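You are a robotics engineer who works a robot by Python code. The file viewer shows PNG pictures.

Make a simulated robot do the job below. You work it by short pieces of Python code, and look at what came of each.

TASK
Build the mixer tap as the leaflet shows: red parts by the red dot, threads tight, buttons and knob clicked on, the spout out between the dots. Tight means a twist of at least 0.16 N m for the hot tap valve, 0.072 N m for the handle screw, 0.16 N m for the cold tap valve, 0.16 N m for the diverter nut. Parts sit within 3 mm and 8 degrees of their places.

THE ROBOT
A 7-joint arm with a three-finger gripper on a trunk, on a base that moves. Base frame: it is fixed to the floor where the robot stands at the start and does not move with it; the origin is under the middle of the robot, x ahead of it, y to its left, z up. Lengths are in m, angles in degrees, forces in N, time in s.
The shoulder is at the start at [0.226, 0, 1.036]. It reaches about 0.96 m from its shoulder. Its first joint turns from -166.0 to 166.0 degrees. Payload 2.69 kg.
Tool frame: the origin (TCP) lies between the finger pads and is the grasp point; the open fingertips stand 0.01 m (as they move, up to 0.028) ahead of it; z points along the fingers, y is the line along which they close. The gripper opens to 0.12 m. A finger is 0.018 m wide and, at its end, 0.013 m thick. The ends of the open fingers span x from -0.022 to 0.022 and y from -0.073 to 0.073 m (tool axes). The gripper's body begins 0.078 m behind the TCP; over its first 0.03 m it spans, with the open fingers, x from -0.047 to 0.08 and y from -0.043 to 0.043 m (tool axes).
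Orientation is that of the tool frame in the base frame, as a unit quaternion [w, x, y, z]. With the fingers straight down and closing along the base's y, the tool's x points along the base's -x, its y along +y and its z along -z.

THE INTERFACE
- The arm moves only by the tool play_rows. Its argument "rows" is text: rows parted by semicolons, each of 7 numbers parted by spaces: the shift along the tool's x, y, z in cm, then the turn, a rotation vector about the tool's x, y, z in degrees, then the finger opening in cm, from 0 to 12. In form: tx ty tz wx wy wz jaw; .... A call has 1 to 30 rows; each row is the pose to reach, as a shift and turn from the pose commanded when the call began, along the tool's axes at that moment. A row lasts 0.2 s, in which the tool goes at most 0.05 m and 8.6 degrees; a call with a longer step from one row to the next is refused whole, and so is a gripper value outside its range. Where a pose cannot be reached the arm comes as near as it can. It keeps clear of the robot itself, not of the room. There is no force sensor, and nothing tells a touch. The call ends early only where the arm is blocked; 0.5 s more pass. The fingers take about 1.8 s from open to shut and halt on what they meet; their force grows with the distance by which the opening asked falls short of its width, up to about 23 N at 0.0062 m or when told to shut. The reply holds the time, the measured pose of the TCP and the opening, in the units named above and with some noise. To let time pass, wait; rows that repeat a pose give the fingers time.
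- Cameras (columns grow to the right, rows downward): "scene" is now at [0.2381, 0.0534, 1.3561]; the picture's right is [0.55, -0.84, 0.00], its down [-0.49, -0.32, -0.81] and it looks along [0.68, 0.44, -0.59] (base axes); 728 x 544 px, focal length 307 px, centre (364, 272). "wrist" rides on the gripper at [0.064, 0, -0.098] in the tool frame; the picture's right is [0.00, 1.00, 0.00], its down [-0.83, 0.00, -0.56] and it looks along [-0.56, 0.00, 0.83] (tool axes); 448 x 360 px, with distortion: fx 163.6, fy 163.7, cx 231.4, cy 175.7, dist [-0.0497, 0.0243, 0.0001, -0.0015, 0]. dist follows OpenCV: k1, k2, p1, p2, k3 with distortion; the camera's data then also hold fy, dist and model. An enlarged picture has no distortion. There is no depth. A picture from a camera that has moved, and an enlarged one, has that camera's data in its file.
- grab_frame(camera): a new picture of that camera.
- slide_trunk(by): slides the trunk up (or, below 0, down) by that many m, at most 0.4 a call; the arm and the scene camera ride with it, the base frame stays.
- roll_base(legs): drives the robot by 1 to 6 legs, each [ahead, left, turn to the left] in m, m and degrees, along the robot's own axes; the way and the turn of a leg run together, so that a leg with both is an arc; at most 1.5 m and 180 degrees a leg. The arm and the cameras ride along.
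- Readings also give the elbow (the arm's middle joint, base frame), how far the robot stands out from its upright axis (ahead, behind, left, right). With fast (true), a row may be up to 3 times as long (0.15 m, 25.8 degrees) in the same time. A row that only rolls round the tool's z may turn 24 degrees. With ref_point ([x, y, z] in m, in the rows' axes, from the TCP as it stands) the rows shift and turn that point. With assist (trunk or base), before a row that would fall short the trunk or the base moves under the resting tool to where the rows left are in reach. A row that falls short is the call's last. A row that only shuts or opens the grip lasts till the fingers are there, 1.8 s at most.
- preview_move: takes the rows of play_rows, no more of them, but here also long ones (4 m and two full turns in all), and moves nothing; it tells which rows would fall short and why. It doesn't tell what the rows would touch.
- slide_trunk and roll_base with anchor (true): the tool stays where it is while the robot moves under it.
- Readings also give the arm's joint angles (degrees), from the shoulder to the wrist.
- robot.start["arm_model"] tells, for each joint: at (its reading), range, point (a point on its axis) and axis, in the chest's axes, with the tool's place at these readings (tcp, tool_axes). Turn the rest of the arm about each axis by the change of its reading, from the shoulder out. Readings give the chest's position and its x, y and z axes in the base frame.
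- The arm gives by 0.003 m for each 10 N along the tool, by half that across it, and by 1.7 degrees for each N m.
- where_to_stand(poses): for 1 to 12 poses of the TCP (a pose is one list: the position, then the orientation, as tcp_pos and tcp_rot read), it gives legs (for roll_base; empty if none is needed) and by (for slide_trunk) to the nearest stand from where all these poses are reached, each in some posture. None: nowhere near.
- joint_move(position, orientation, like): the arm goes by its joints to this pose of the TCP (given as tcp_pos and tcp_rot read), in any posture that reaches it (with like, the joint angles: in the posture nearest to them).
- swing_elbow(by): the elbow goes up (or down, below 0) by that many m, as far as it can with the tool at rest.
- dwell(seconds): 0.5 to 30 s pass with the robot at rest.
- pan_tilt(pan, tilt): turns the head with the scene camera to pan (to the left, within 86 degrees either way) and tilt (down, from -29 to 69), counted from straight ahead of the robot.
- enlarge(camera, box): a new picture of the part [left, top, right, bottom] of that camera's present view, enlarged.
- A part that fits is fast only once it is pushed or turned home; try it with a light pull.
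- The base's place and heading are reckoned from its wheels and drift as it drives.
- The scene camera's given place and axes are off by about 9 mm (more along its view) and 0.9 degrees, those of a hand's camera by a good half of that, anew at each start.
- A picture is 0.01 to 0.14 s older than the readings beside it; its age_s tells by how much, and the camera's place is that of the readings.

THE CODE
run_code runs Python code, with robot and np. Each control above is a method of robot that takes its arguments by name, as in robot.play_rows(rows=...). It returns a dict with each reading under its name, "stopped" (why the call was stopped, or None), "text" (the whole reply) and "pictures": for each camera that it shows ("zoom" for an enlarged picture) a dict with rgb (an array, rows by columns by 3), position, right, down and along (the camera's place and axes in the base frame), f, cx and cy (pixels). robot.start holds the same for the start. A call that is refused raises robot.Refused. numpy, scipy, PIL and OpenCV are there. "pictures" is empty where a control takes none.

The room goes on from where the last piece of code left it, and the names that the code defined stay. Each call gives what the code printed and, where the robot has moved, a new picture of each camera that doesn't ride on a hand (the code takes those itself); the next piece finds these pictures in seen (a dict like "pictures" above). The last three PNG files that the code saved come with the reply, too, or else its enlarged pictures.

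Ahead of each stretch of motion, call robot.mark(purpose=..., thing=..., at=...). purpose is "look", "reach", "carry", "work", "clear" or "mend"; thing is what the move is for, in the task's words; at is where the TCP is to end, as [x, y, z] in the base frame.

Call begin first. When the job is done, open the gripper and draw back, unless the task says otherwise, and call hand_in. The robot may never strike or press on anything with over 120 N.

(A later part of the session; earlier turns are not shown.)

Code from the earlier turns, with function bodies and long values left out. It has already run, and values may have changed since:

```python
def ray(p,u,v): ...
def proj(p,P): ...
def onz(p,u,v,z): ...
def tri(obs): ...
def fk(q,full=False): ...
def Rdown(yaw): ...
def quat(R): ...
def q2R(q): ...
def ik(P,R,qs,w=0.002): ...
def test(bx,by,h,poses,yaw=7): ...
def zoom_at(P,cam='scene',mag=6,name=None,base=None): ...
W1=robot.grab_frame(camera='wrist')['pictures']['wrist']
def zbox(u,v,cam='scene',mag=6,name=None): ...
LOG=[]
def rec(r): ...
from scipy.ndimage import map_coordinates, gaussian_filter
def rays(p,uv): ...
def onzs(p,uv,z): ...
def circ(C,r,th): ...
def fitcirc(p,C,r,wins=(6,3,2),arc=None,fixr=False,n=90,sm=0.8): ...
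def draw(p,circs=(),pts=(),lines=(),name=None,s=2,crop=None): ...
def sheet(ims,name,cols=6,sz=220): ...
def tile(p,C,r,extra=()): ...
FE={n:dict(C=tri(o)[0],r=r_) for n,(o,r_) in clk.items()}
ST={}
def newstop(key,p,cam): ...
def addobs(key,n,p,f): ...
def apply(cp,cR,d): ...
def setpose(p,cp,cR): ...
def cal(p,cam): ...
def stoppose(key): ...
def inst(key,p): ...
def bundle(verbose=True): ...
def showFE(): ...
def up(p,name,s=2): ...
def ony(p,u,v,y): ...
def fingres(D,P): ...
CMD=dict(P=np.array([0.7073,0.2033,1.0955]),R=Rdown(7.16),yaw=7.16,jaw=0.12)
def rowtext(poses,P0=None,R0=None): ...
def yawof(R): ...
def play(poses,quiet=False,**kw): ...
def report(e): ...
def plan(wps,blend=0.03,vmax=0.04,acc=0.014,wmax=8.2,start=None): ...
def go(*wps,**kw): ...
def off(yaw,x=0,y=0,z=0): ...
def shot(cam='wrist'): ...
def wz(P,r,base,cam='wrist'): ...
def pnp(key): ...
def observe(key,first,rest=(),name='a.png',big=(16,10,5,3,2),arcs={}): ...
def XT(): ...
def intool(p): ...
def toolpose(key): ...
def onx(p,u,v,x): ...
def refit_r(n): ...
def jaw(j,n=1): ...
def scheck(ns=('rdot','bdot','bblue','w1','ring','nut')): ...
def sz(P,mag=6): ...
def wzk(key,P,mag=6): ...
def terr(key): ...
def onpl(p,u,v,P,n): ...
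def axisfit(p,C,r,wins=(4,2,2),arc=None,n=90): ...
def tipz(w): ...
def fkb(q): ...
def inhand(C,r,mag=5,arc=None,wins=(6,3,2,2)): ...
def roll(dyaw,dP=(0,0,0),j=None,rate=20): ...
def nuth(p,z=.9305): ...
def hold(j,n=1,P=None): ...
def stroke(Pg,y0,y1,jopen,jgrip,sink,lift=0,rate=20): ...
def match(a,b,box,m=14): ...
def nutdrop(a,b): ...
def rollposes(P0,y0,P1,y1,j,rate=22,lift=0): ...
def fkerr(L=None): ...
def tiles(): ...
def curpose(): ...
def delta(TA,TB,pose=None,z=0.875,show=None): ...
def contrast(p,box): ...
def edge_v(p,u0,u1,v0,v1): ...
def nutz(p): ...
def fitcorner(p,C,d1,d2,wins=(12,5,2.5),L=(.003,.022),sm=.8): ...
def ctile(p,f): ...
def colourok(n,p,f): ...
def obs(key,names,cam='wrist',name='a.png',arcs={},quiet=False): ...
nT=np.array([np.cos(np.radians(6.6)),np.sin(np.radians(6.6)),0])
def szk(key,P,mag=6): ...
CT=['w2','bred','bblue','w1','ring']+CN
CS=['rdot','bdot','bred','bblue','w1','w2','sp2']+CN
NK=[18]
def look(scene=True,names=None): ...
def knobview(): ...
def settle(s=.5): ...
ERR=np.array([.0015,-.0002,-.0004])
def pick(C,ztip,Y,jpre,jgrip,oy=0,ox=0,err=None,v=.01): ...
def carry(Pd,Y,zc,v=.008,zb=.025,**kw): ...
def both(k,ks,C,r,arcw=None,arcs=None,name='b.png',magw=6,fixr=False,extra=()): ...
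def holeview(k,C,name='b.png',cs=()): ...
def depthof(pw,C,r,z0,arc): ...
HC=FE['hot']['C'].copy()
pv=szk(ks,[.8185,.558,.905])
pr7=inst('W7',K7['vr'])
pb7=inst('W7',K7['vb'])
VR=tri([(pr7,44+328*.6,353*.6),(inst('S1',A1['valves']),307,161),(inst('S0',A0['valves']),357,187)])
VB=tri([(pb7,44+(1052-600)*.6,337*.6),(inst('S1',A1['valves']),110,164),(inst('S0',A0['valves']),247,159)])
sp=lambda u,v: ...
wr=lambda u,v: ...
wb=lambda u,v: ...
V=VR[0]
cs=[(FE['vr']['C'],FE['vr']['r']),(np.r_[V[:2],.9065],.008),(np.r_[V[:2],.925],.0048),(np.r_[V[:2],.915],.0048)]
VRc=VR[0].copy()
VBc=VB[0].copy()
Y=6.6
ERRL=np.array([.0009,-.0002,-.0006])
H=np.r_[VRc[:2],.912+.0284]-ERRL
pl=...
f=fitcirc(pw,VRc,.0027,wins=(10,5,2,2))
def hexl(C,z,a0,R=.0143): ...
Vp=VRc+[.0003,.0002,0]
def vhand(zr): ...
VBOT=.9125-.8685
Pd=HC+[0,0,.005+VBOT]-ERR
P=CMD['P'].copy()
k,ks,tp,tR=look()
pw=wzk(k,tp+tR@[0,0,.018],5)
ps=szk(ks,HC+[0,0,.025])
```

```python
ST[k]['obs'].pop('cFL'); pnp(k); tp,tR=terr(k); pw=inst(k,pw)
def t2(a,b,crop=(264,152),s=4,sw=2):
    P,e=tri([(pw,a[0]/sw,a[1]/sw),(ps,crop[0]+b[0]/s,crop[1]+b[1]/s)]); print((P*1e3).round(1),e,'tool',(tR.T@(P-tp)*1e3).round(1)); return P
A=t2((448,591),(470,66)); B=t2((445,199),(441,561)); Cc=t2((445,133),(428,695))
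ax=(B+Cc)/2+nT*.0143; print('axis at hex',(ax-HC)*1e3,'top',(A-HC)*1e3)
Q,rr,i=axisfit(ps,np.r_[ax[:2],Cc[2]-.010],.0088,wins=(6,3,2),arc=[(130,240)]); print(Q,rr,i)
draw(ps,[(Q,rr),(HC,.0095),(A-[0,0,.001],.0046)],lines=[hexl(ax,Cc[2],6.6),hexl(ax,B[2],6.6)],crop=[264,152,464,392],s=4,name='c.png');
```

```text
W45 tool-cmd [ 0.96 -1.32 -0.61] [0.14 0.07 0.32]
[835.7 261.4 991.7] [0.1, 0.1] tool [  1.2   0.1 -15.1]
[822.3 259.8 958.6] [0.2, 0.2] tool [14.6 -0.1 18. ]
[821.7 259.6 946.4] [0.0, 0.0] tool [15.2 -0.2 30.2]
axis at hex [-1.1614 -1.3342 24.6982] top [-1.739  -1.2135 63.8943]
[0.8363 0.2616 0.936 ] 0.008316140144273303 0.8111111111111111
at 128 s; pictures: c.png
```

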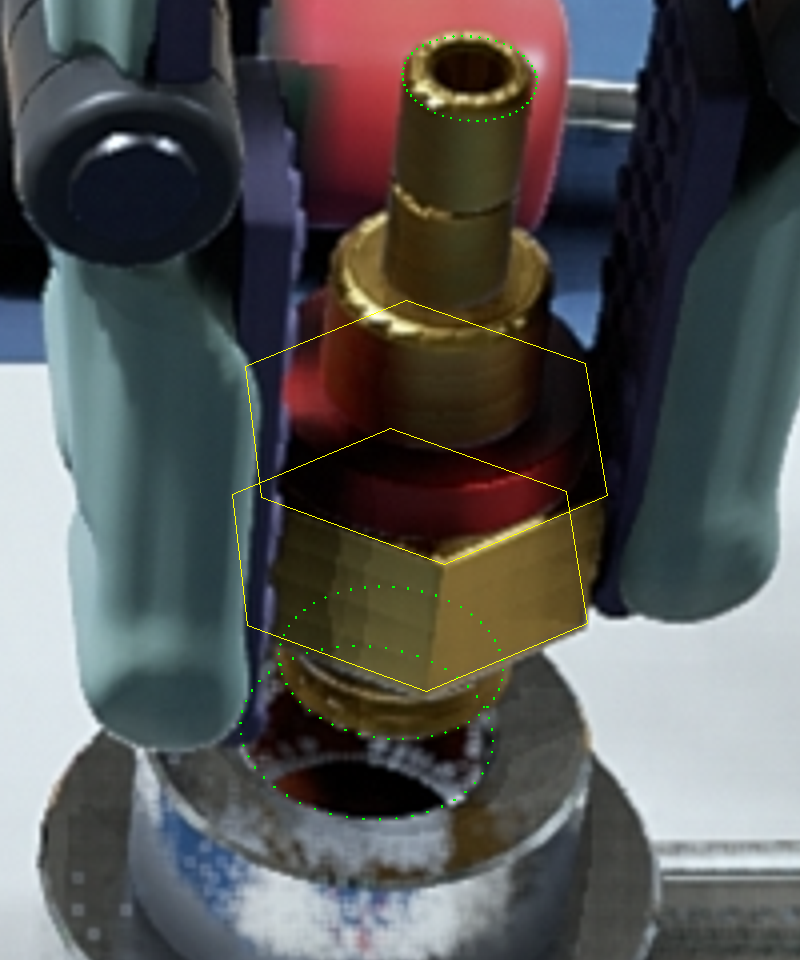

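```python
VT=np.array([.0008,0,.0305])
P=CMD['P']+[.0007,.0003,0]
r=go((P-[0,0,.003],Y,.016,.004),(P-[0,0,.0125],Y,.016,.004))
k,ks,tp,tR=look(names=['rdot','bdot','bred','cBR']); print('hex bottom',(tp+tR@VT-HC)*1e3)
def vview(C,a0):
    pw=wzk(k,tp+tR@[0,0,.018],5); ps=szk(ks,C+[0,0,.015]); hb=tp+tR@VT; L=[hexl(hb,hb[2],a0),hexl(hb,hb[2]+.013,a0)]
    sheet([('w',draw(pw,[(C,.0168)],lines=L[1:],crop=[44,0,404,360])),('s',draw(ps,[(C,.0168)],lines=L[:1],crop=[264,152,464,352],s=4))],'b.png',cols=2,sz=700); return pw,ps
pw,ps=vview(HC,6.6)
```

```text
t 128.8 cmd [836.6 263.1 964.7] yaw 6.6 err [-1.6  1.   1.1] camerr [ 1.7 -1.3 -0.2] rot [0.32 0.11 0.3 ] w 25.1 q [  69.2  103.2  -73.4  111.3  -71.1  100.  -133.8]
{'rdot': 0.0, 'bdot': 0.1, 'bred': 0.0, 'cBR': 0.6}
W46 tool-cmd [ 1.05 -0.5   0.39] [0.31 0.15 0.35]
hex bottom [-0.6192  0.0656  6.7887]
at 129 s; pictures: scene, b.png
```

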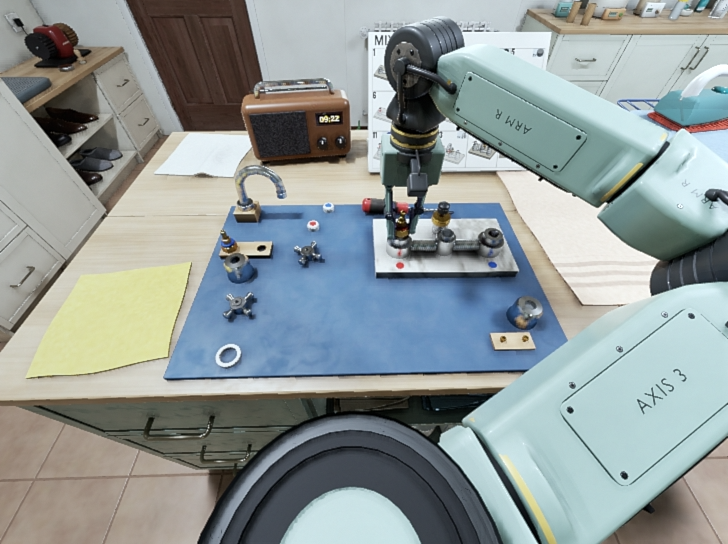

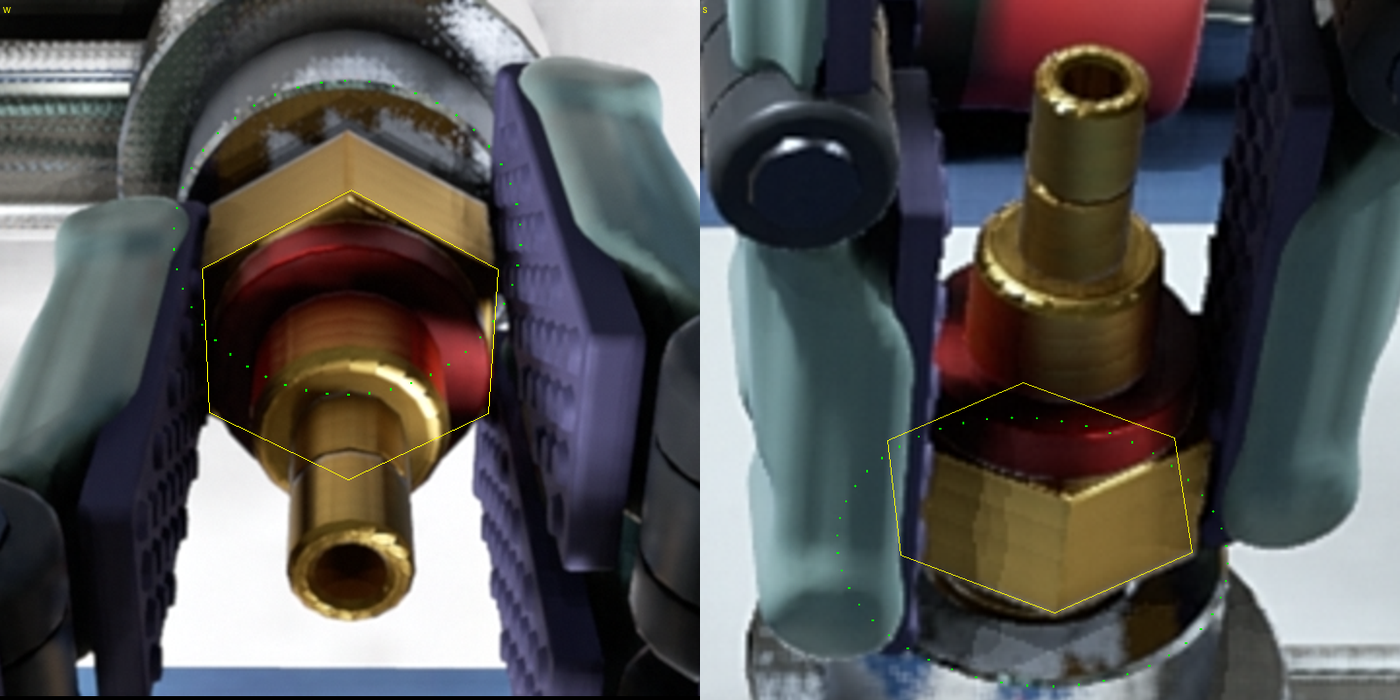

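```python
robot.mark(purpose='work',thing='hot tap valve',at=list(CMD['P']-[0,0,.005]))
r=go((CMD['P']+[.0003,0,-.0048],Y,.016,.002))
k,ks,tp,tR=look(names=['rdot','bdot','bred','cBR']); print('hex bottom',(tp+tR@VT-HC)*1e3); pw,ps=vview(HC,6.6); V0=ps; print(fkerr())
```

```text
t 129.6 cmd [836.9 263.1 959.9] yaw 6.6 err [-1.9  1.   5.9] camerr [ 0.7 -0.3  4.9] rot [ 0.21 -0.03  0.35] w 25.1 q [  69.1  103.1  -73.5  111.3  -71.3  100.  -133.6]
{'rdot': 0.1, 'bdot': 0.1, 'bred': 0.0, 'cBR': 0.5}
W47 tool-cmd [ 0.69 -0.43  5.14] [0.25 0.04 0.28]
hex bottom [-0.6233  0.1032  6.7423]
(array([ 0.2, -0.1,  5.7]), array([ 0.23,  0.13, -0.04]))
at 130 s; pictures: scene, b.png
```

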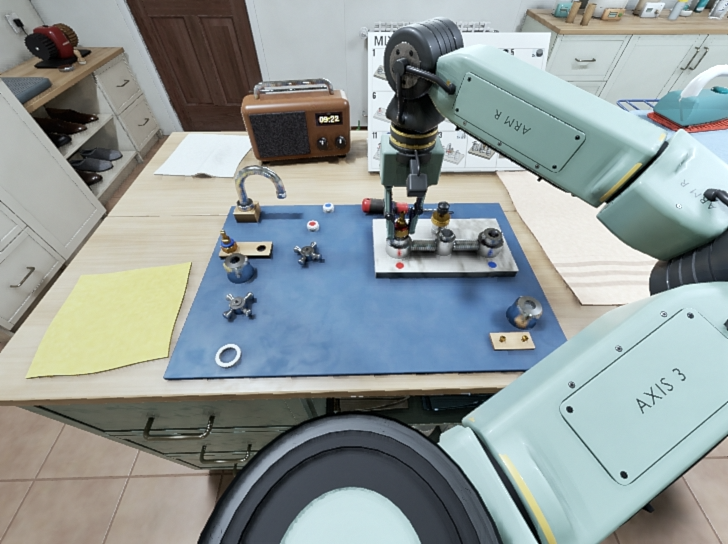

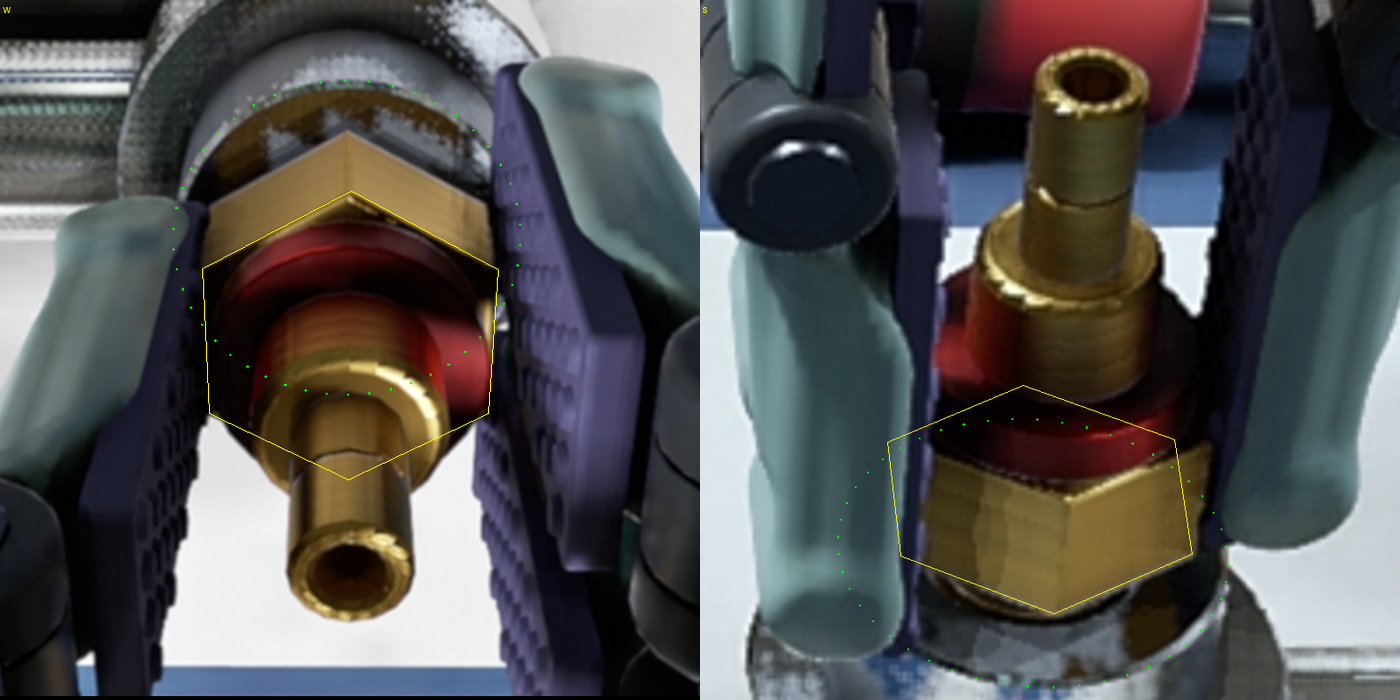

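```python
def turnposes(axy,z0,z1,y0,y1,o,j,rate=21,P0=None):
    n=max(2,int(np.ceil(abs(y1-y0)/rate))+1); w=np.ones(n); w[0]=w[-1]=.5; s=np.cumsum(w)/w.sum(); out=[]
    d=np.zeros(3) if P0 is None else np.array(P0)-(np.r_[axy,z0]-off(y0,*o))
    for t in s:
        y=y0+(y1-y0)*t; out.append((np.r_[axy,z0+(z1-z0)*t]-off(y,*o)+d*max(0,1-t*3),Rdown(y),j))
    return out
AXH=HC[:2]-[.0013,-.0002]
r=play(turnposes(AXH,.9612,.9615,6.6,-293.4,(.0008,0),.016,P0=CMD['P']),_long=True)
k,ks,tp,tR=look(); print('hex bottom',(tp+tR@VT-HC)*1e3,fkerr()); pw,ps=vview(HC,6.6); V1=ps
```

```text
t 133.2 cmd [836.4 263.6 961.5] yaw -293.4 err [ 0.3 -0.8  1.5] camerr [ 1.  -1.6  2.8] rot [-0.08 -0.11  0.4 ] w 25.1 q [ 71.6 112.6 -79.4 111.7 -65.3  90.9 162.9]
{'rdot': 0.1, 'bred': 0.2, 'bblue': 0.1, 'cFL': 5.1}
W48 tool-cmd [ 1.05 -0.79  2.11] [-0.1  -0.06  0.49]
hex bottom [-0.2139 -0.6449  5.3281] (array([-0.2, -0.8,  3.4]), array([-0.08, -0.1 ,  0.08]))
at 133 s; pictures: scene, b.png
```

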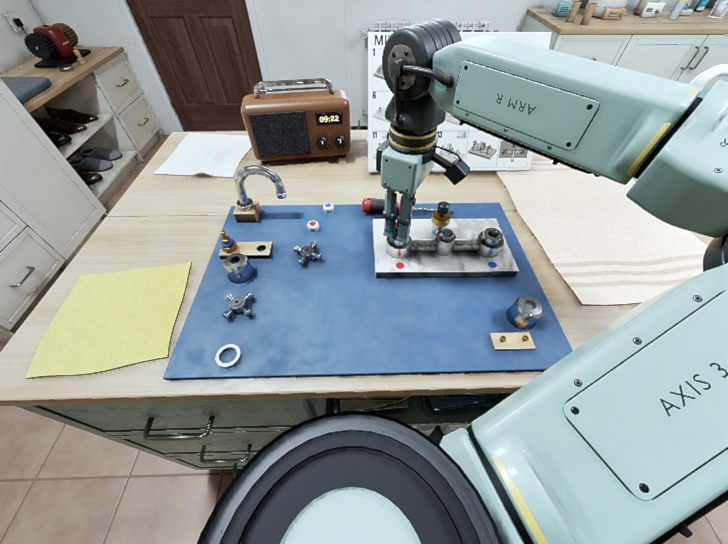

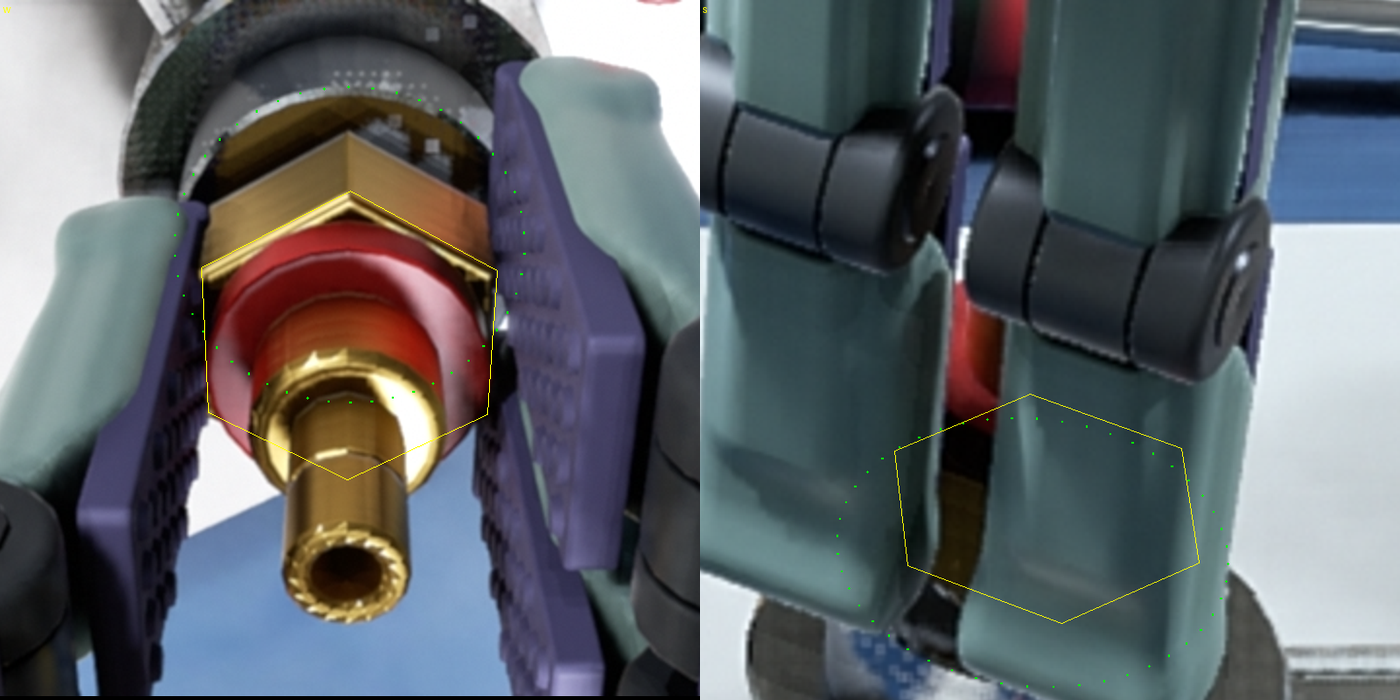

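```python
def look(scene=True,names=None):
    NK[0]+=1; k='W%d'%NK[0]; obs(k,names or [n for n in ['rdot','bdot']+CT],name=None,quiet=True)
    while len(ST[k]['obs'])>2:
        e=pnp(k); n=max(e,key=e.get)
        if e[n]<1.6: break
        del ST[k]['obs'][n]
    print(pnp(k)) if ST[k]['obs'] else print('no landmarks')
    ks=None
    if scene: ks='S%d'%NK[0]; obs(ks,CS,'scene',None,quiet=True)
    tp,tR=terr(k); return k,ks,tp,tR
ST[k]['obs'].pop('cFL',None)
def spindle(ks,C,z):
    ps=szk(ks,np.r_[C[:2],z-.02]); f=fitcirc(ps,np.r_[C[:2],z-.001],.0046,wins=(6,3,2),arc=[(-70,80)],fixr=True); o=np.array(ps['position']); d=f['C']-o; t=((C-o)[:2]@d[:2])/(d[:2]@d[:2]); Q=o+t*d
    print('spindle rim',((Q-C)*1e3).round(2),round(f['inl'],2)); return ps,Q
def windback(axy,z,y0,jopen=.036):
    Pg=np.r_[axy,z]; return play(hold(jopen)+rollposes(CMD['P'],CMD['yaw'],Pg,y0,jopen,rate=23),_long=True)
r=windback(AXH,.9662,6.6)
k,ks,tp,tR=look(); ps,Q=spindle(ks,HC,.9785); print('axis in tool',(tR.T@(np.r_[HC[:2],.94]-tp)*1e3).round(2))
pw=wzk(k,np.r_[HC[:2],.946],5); hb=np.r_[HC[:2],Q[2]+.001-.0455]; print('hex bottom',(hb-HC)[2])
sheet([('w',draw(pw,[(HC,.0168)],lines=[hexl(hb,hb[2]+.013,6.6)],crop=[44,0,404,360])),('s',draw(ps,[(HC,.0168),(Q,.0046)],lines=[hexl(hb,hb[2],6.6)],crop=[264,182,464,382],s=4))],'b.png',cols=2,sz=700)
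```

```text
t 137.2 cmd [836.1 262.8 966.2] yaw 6.6 err [ 0.3 -0.5 -1.2] camerr [ 0.7 -1.6 -1.3] rot [-0.03 -0.    0.41] w 35.3 q [  69.5  103.5  -73.8  111.7  -71.2   99.6 -133.8]
{'rdot': 0.1, 'bdot': 0.0, 'bred': 0.1, 'cFR': 1.0, 'cBR': 0.6}
W49 tool-cmd [ 0.49 -1.18 -1.17] [-0.03  0.05  0.4 ]
spindle rim [ 0.04  0.71 48.74] 0.72
axis in tool [-0.94  0.88 25.03]
hex bottom 0.004239525505434272
at 137 s; pictures: scene, b.png
```

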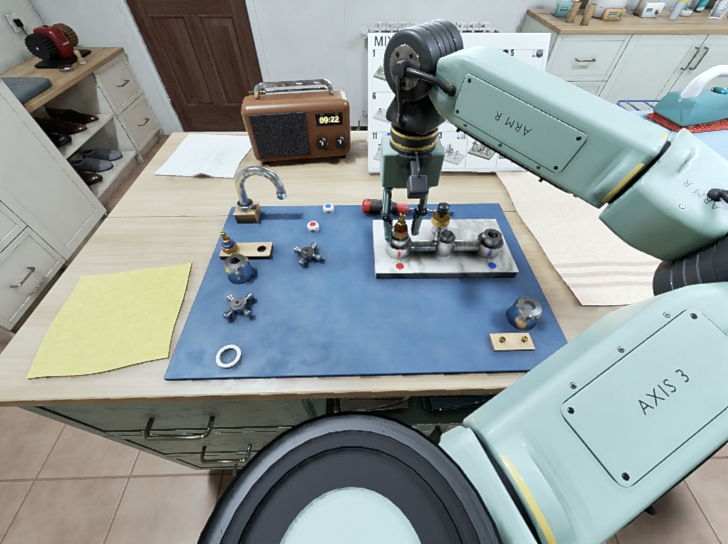

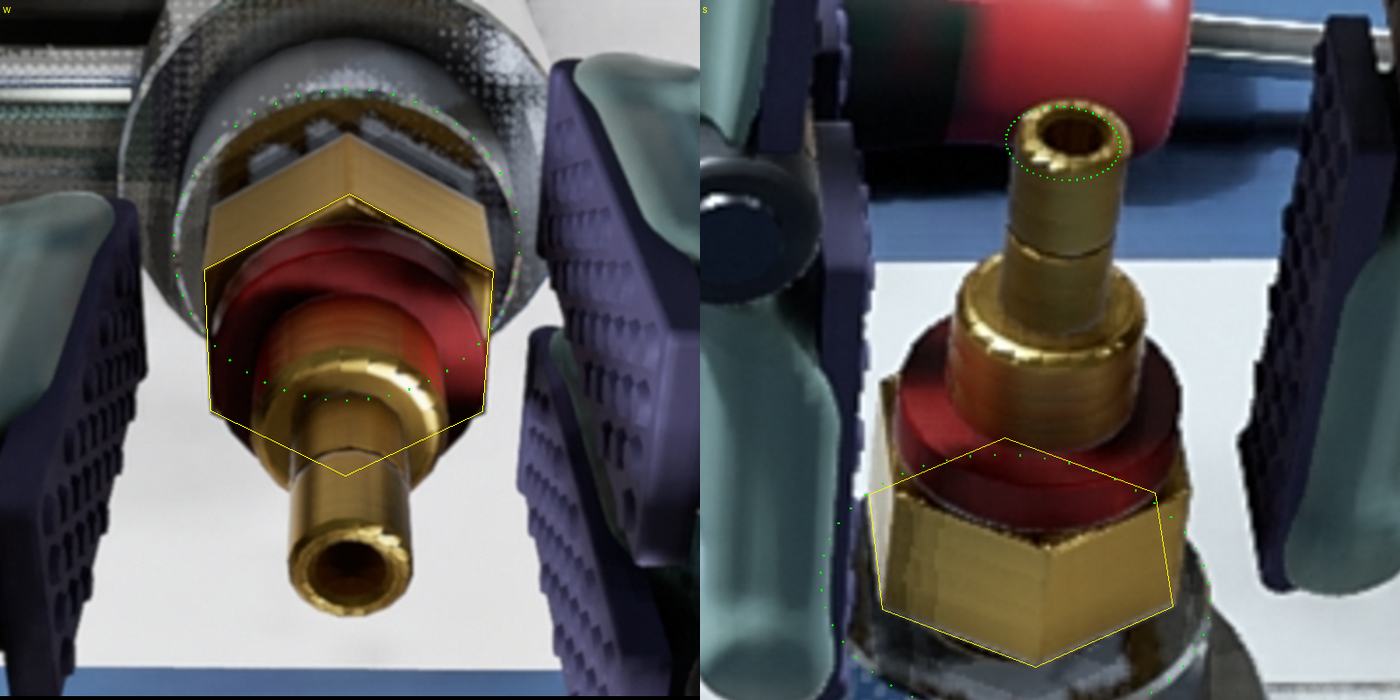

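```python
def hexcorner(ps,C,zg,a0=6.6):
    """height of the hexagon's lower front edges, from the scene picture"""
    img=gaussian_filter(ps['rgb'].astype(float),(.7,.7,0)); yel=img[...,0]-img[...,2]; out=[]
    L=hexl(np.r_[C[:2],0],0,a0); front=sorted(range(6),key=lambda i:((L[i]+L[i+1])/2-C)[:2]@nT[:2])[:2]; zs=np.arange(zg-.002,zg+.002,.00005); prof=[]
    for z in zs:
        X=np.concatenate([L[i]+(L[i+1]-L[i])*np.linspace(.25,.75,15)[:,None] for i in front])+[0,0,C[2]+z]; uv=proj(ps,X); prof.append(map_coordinates(yel,[uv[:,1]-.5,uv[:,0]-.5],order=1).mean())
    g=np.gradient(gaussian_filter(np.array(prof),3)); return round(zs[g.argmax()]*1e3,2)
print('gap before',hexcorner(V0,HC,.0067),'now',hexcorner(ps,HC,.005))
AXH=HC[:2]-[.0009,-.0008]; Pg=np.r_[AXH,.9662]
r=play([(Pg,Rdown(6.6),.030),(Pg,Rdown(6.6),.016)]+turnposes(AXH,.9662,.9646,6.6,-293.4,(0,0),.016),_long=True); print(fkerr())
r=windback(AXH,.9650,6.6)
k,ks,tp,tR=look(); ps=szk(ks,HC+[0,0,.025]); print('gap',hexcorner(ps,HC,.0035),'axis in tool',(tR.T@(np.r_[HC[:2],.94]-tp)*1e3).round(2))
def vview2(C,g,a0=6.6):
    pw=wzk(k,np.r_[C[:2],.946],5); hb=C+[0,0,g]
    sheet([('w',draw(pw,[(C,.0168)],lines=[hexl(hb,hb[2]+.013,a0)],crop=[44,0,404,360])),('s',draw(ps,[(C,.0168)],lines=[hexl(hb,hb[2],a0)],crop=[264,172,464,372],s=4))],'b.png',cols=2,sz=700)
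vview2(HC,hexcorner(ps,HC,.0035)/1e3)
```

```text
gap before 6.35 now 4.8
t 141.9 cmd [836.5 263.4 964.6] yaw -293.4 err [-0.9 -0.  -0.1] camerr [ 1.5  0.2 -0.9] rot [-0.14  0.1  -0.04] w 25.1 q [ 71.8 113.9 -80.5 111.7 -64.3  89.5 162.8]
(array([-0.4, -0.4, -1.6]), array([ 0.02,  0.1 , -0.45]))
t 146.0 cmd [836.5 263.4 965. ] yaw 6.6 err [-0.9 -1.2 -0.4] camerr [-1.1 -2.1 -1.1] rot [0.06 0.07 0.37] w 35.6 q [  69.6  104.1  -74.   111.6  -70.7   99.1 -134. ]
{'rdot': 0.2, 'bdot': 0.1, 'bred': 0.1, 'cFR': 1.5, 'cBR': 0.8}
W50 tool-cmd [ 0.18 -1.46  0.05] [0.11 0.05 0.35]
gap 3.25 axis in tool [-0.81  0.52 25.05]
at 146 s; pictures: scene, b.png
```

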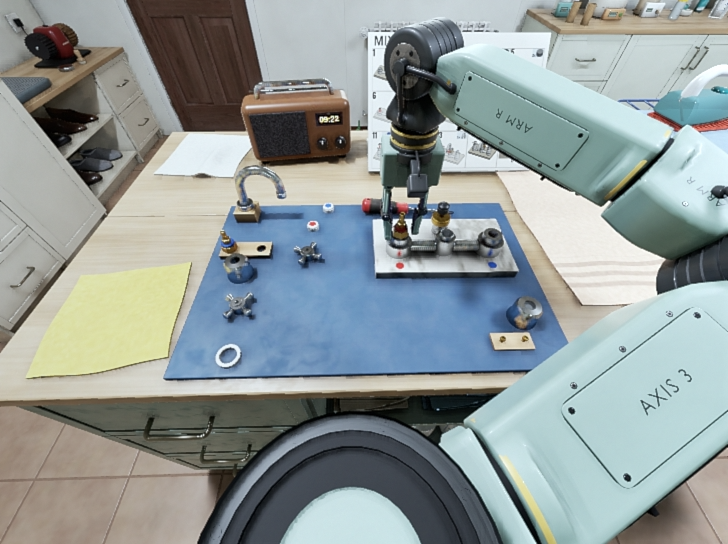

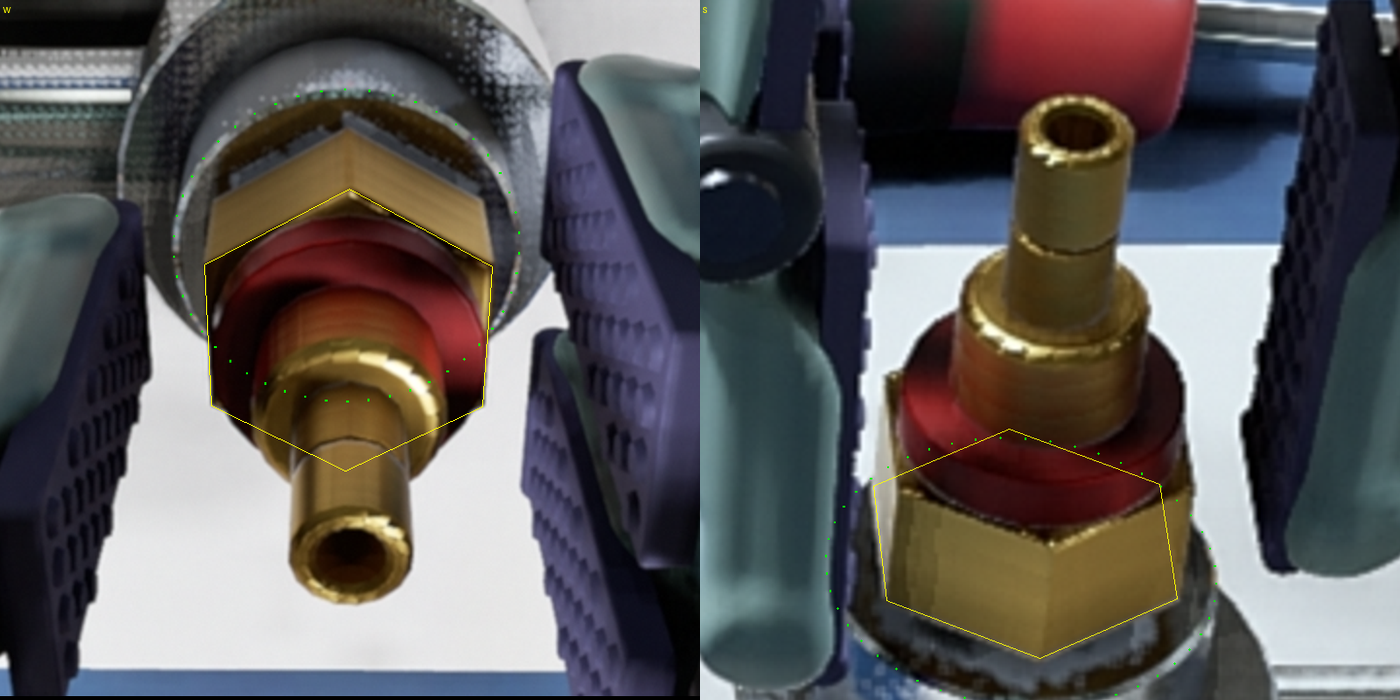

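```python
AXH=HC[:2]-[.0007,-.0009]; Pg=np.r_[AXH,.9648]
r=play([(Pg,Rdown(6.6),.030),(Pg,Rdown(6.6),.0205)]+turnposes(AXH,.9648,.9633,6.6,-293.4,(0,0),.0205),_long=True); print(fkerr())
up(intool(zbox(232,175,'wrist',5)),'a.png')
```

```text
t 150.4 cmd [836.7 263.5 963.3] yaw -293.4 err [-0.8 -1.3  1.2] camerr [-0.5 -0.7 -0.9] rot [-0.11  0.06  0.16] w 25.5 q [ 71.9 115.  -81.2 111.6 -63.6  88.6 162. ]
(array([-0.2, -0.7, -0.1]), array([-0.07,  0.11, -0.14]))
at 150 s; pictures: scene, a.png
```

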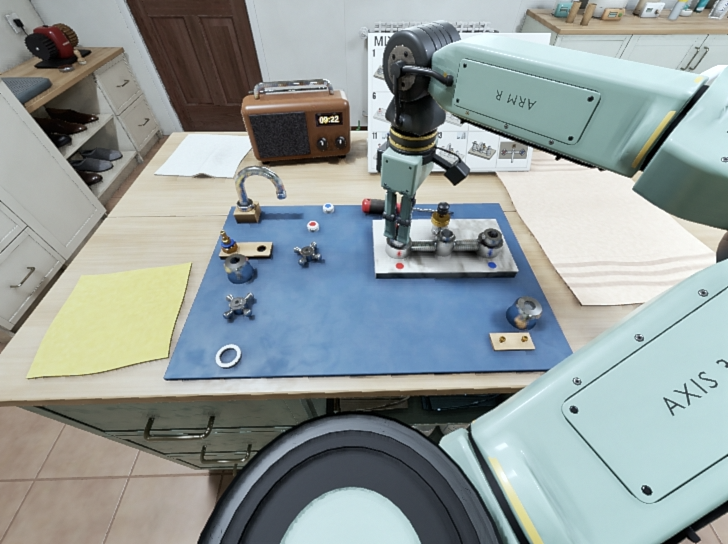

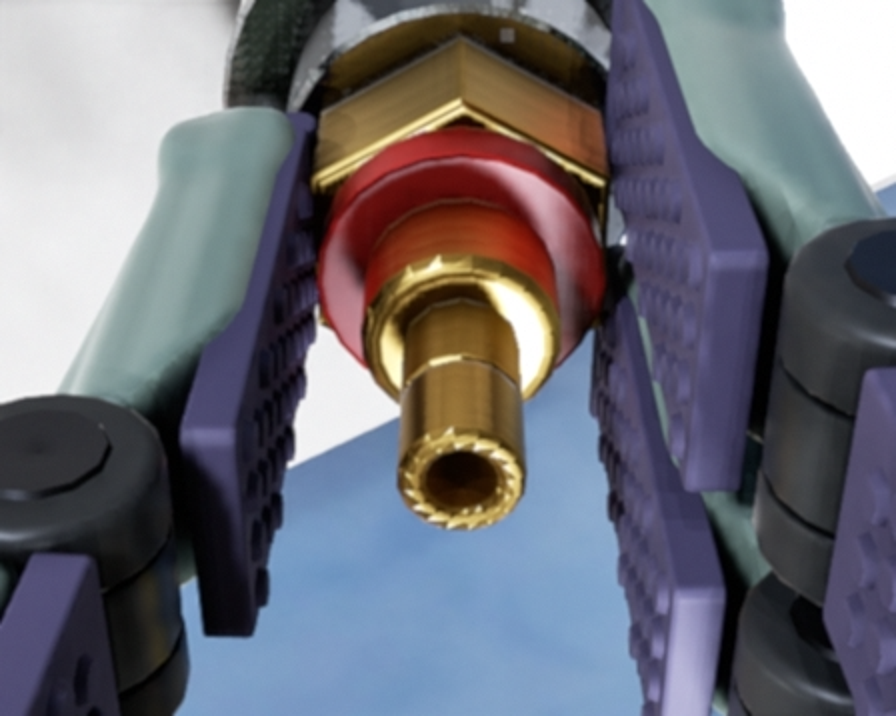

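```python
r=windback(AXH,.9635,6.6)
k,ks,tp,tR=look(); ps=szk(ks,HC+[0,0,.025]); g=hexcorner(ps,HC,.002); print('gap',g,'axis in tool',(tR.T@(np.r_[HC[:2],.94]-tp)*1e3).round(2)); vview2(HC,g/1e3)
```

```text
t 154.3 cmd [836.7 263.5 963.5] yaw 6.6 err [-0.7  0.1 -0.6] camerr [-0.5 -1.2 -0.3] rot [0.09 0.11 0.44] w 35.5 q [  69.3  103.2  -73.8  111.8  -71.4   99.6 -133.6]
{'rdot': 0.1, 'bdot': 0.1, 'bred': 0.0, 'cBR': 0.6}
W51 tool-cmd [-0.08 -0.4  -0.62] [0.13 0.09 0.44]
gap 1.85 axis in tool [-0.75 -0.64 22.87]
at 154 s; pictures: scene, b.png
```

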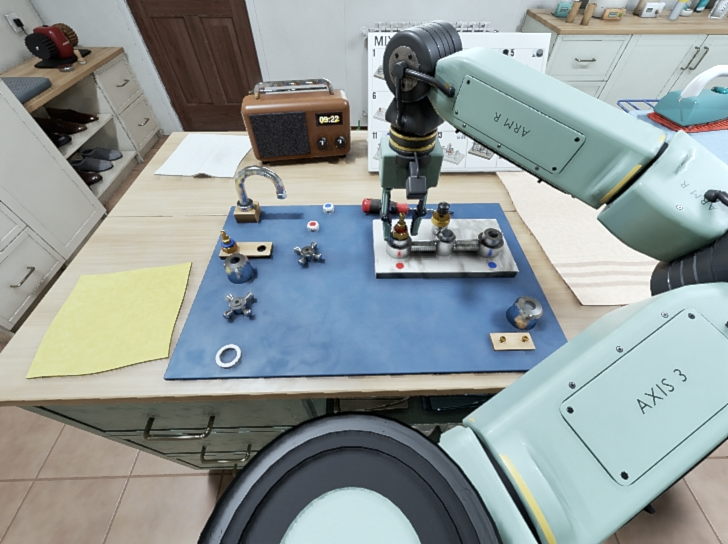

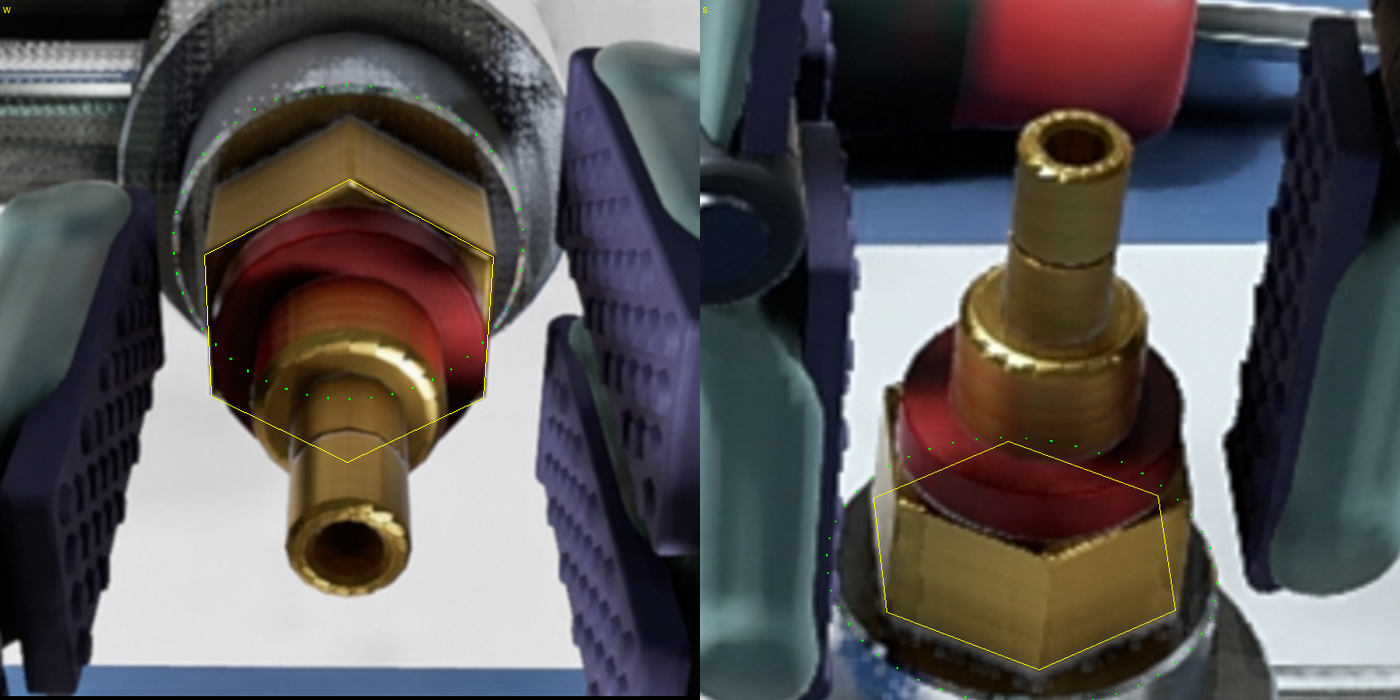

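```python
AXH=HC[:2]-[.0007,-.0006]; Pg=np.r_[AXH,.9635]
r=play([(Pg,Rdown(6.6),.030),(Pg,Rdown(6.6),.016)]+turnposes(AXH,.9635,.9627,6.6,-163.4,(0,0),.016,rate=18),_long=True); print(fkerr())
up(intool(zbox(232,170,'wrist',5)),'a.png')
```

```text
t 157.7 cmd [836.7 263.2 962.7] yaw -163.4 err [ 0.2 -1.2 -0.8] camerr [ 0.9 -1.2 -1.4] rot [ 0.04 -0.25  0.71] w 25.3 q [ 71.  109.  -77.6 111.9 -67.8  93.6  33.9]
(array([-0.1, -0.8, -0.8]), array([ 0.15, -0.19,  0.4 ]))
at 158 s; pictures: scene, a.png
```

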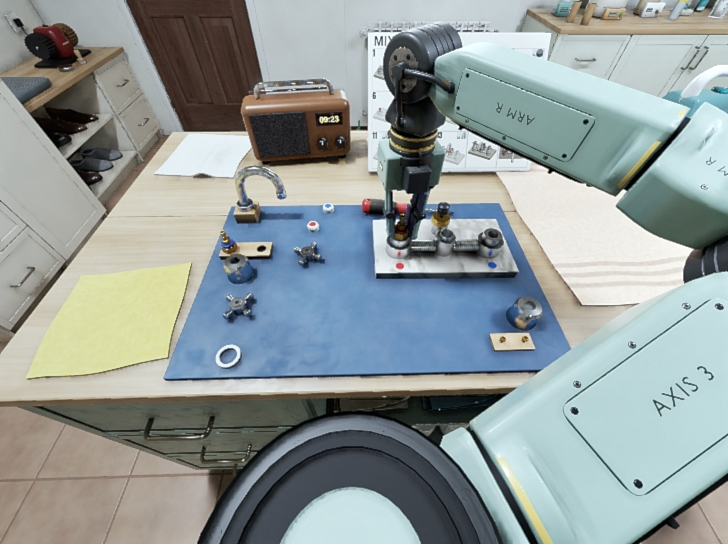

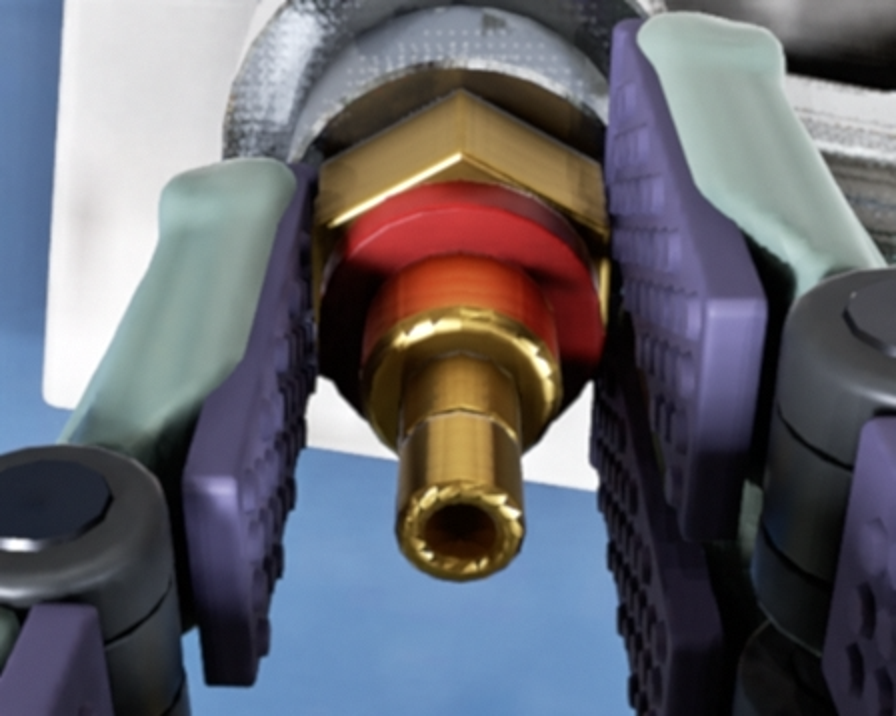

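```python
Pg=CMD['P'].copy(); r=play(rollposes(Pg,-163.4,Pg,-173.4,.016,rate=4)); print(fkerr()); TA=tiles(); qa=LOG[-1]['q']
up(intool(zbox(232,170,'wrist',5)),'a.png')
```

```text
t 158.7 cmd [836.7 263.2 962.7] yaw -173.4 err [ 0.2 -1.3 -0.9] camerr [ 1.2 -0.3 -1.7] rot [-0.02 -0.35  0.81] w 25.3 q [ 71.3 110.5 -78.5 111.9 -66.9  92.2  43.2]
(array([ 0.2, -0.7, -0.7]), array([ 0.08, -0.28,  0.54]))
at 159 s; pictures: scene, a.png
```

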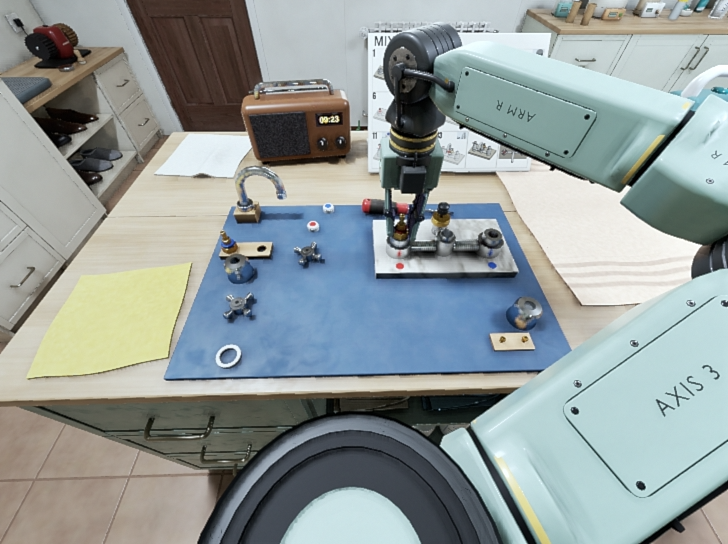

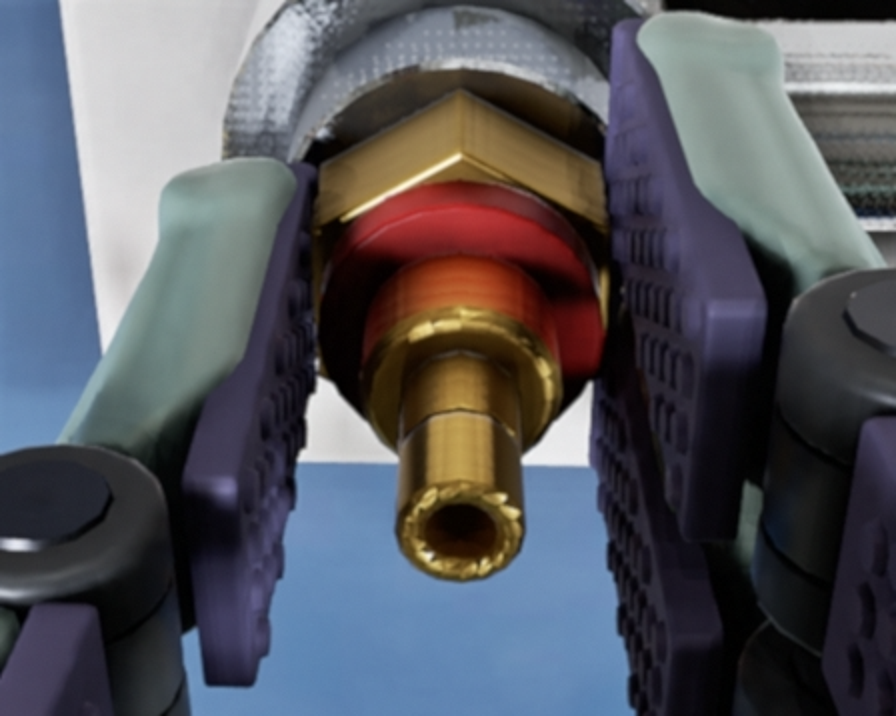

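```python
r=play(rollposes(Pg,-173.4,Pg,-181.4,.016,rate=3)); print(fkerr()); TA=tiles(); qa=LOG[-1]['q']
up(intool(zbox(232,170,'wrist',5)),'a.png')
```

```text
t 159.7 cmd [836.7 263.2 962.7] yaw -181.4 err [-0.3 -1.4 -0.9] camerr [ 0.4 -1.1 -1.4] rot [ 0.29 -0.16  1.29] w 26.8 q [ 71.7 111.5 -79.1 112.  -66.   91.2  50.2]
(array([-0.9, -1. , -0.9]), array([ 0.25, -0.14,  1.05]))
at 160 s; pictures: scene, a.png
```

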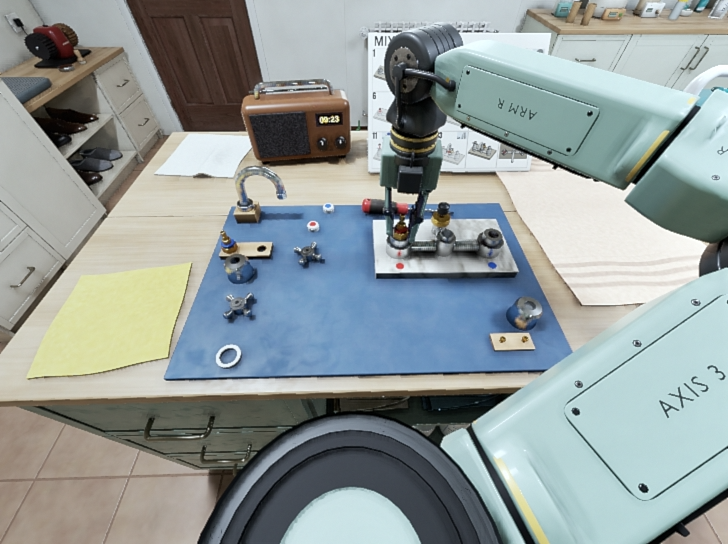

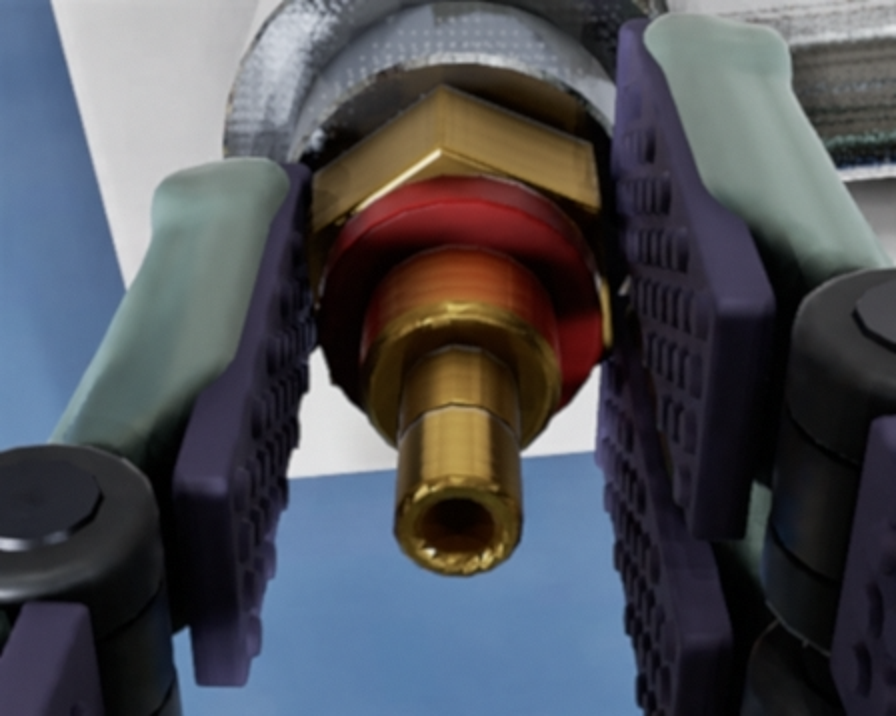

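```python
robot.mark(purpose='clear',thing='hot tap valve',at=list(CMD['P']+[0,0,.06]))
r=play(hold(.038)); TB=tiles(); delta(TA,TB); print(LOG[-1]['q']-qa)
Y=6.6; robot.mark(purpose='reach',thing='cold tap valve',at=list(np.r_[VBc[:2],.913]))
ERRL=np.array([0,-.0005,-.0002]); H=np.r_[VBc[:2],.912+.0284]-ERRL; P=CMD['P'].copy()
pl=plan([(np.r_[P[:2],1.03],-150,.04,.02),(np.r_[H[:2],.995],Y-12,.04),(H,Y,.04,.012)],blend=.015,wmax=8.4); print(len(pl))
r=play(pl,_long=True); k,ks,tp,tR=look(scene=True,names=['bred','bblue','sh1']); up(ST[k]['full'],'w.png',2); print('in tool',tR.T@(VBc-tp))
pw=wzk(k,np.r_[VBc[:2],.905]); draw(pw,[(VBc-[0,0,.001],.0046),(np.r_[VBc[:2],.898],.0122)],lines=[hexl(VBc,.8935,6.6)],name='b.png',s=2);
```

```text
t 160.4 cmd [836.7 263.2 962.7] yaw -181.4 err [-0.8 -2.1 -0.6] camerr [-0.3 -1.9 -1.4] rot [-0.14 -0.2   0.15] w 37.6 q [ 71.6 111.8 -79.3 112.  -66.1  91.2  51.3]
n 167 shift mm [ 0.08 -1.44  0.27] turn deg [-0.487 -0.09  -1.156] res 0.32 -> twist N m 0.68
[-0.1  0.3 -0.2  0.  -0.1  0.   1.1]
26
t 166.1 cmd [814.4 587.2 940.6] yaw 6.6 err [-0.   1.  -1.3] camerr [-0.5  1.1 -2.1] rot [0.21 0.12 0.1 ] w 39.7 q [  22.   101.5  -79.5   98.5  -76.8   98.4 -100.8]
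{'bred': 0.2, 'bblue': 0.2, 'sh1': 0.2}
W52 tool-cmd [ 0.37  0.25 -2.01] [0.19 0.12 0.1 ]
in tool [ 0.0004 -0.0007  0.0127]
at 166 s; pictures: scene, w.png, b.png
```

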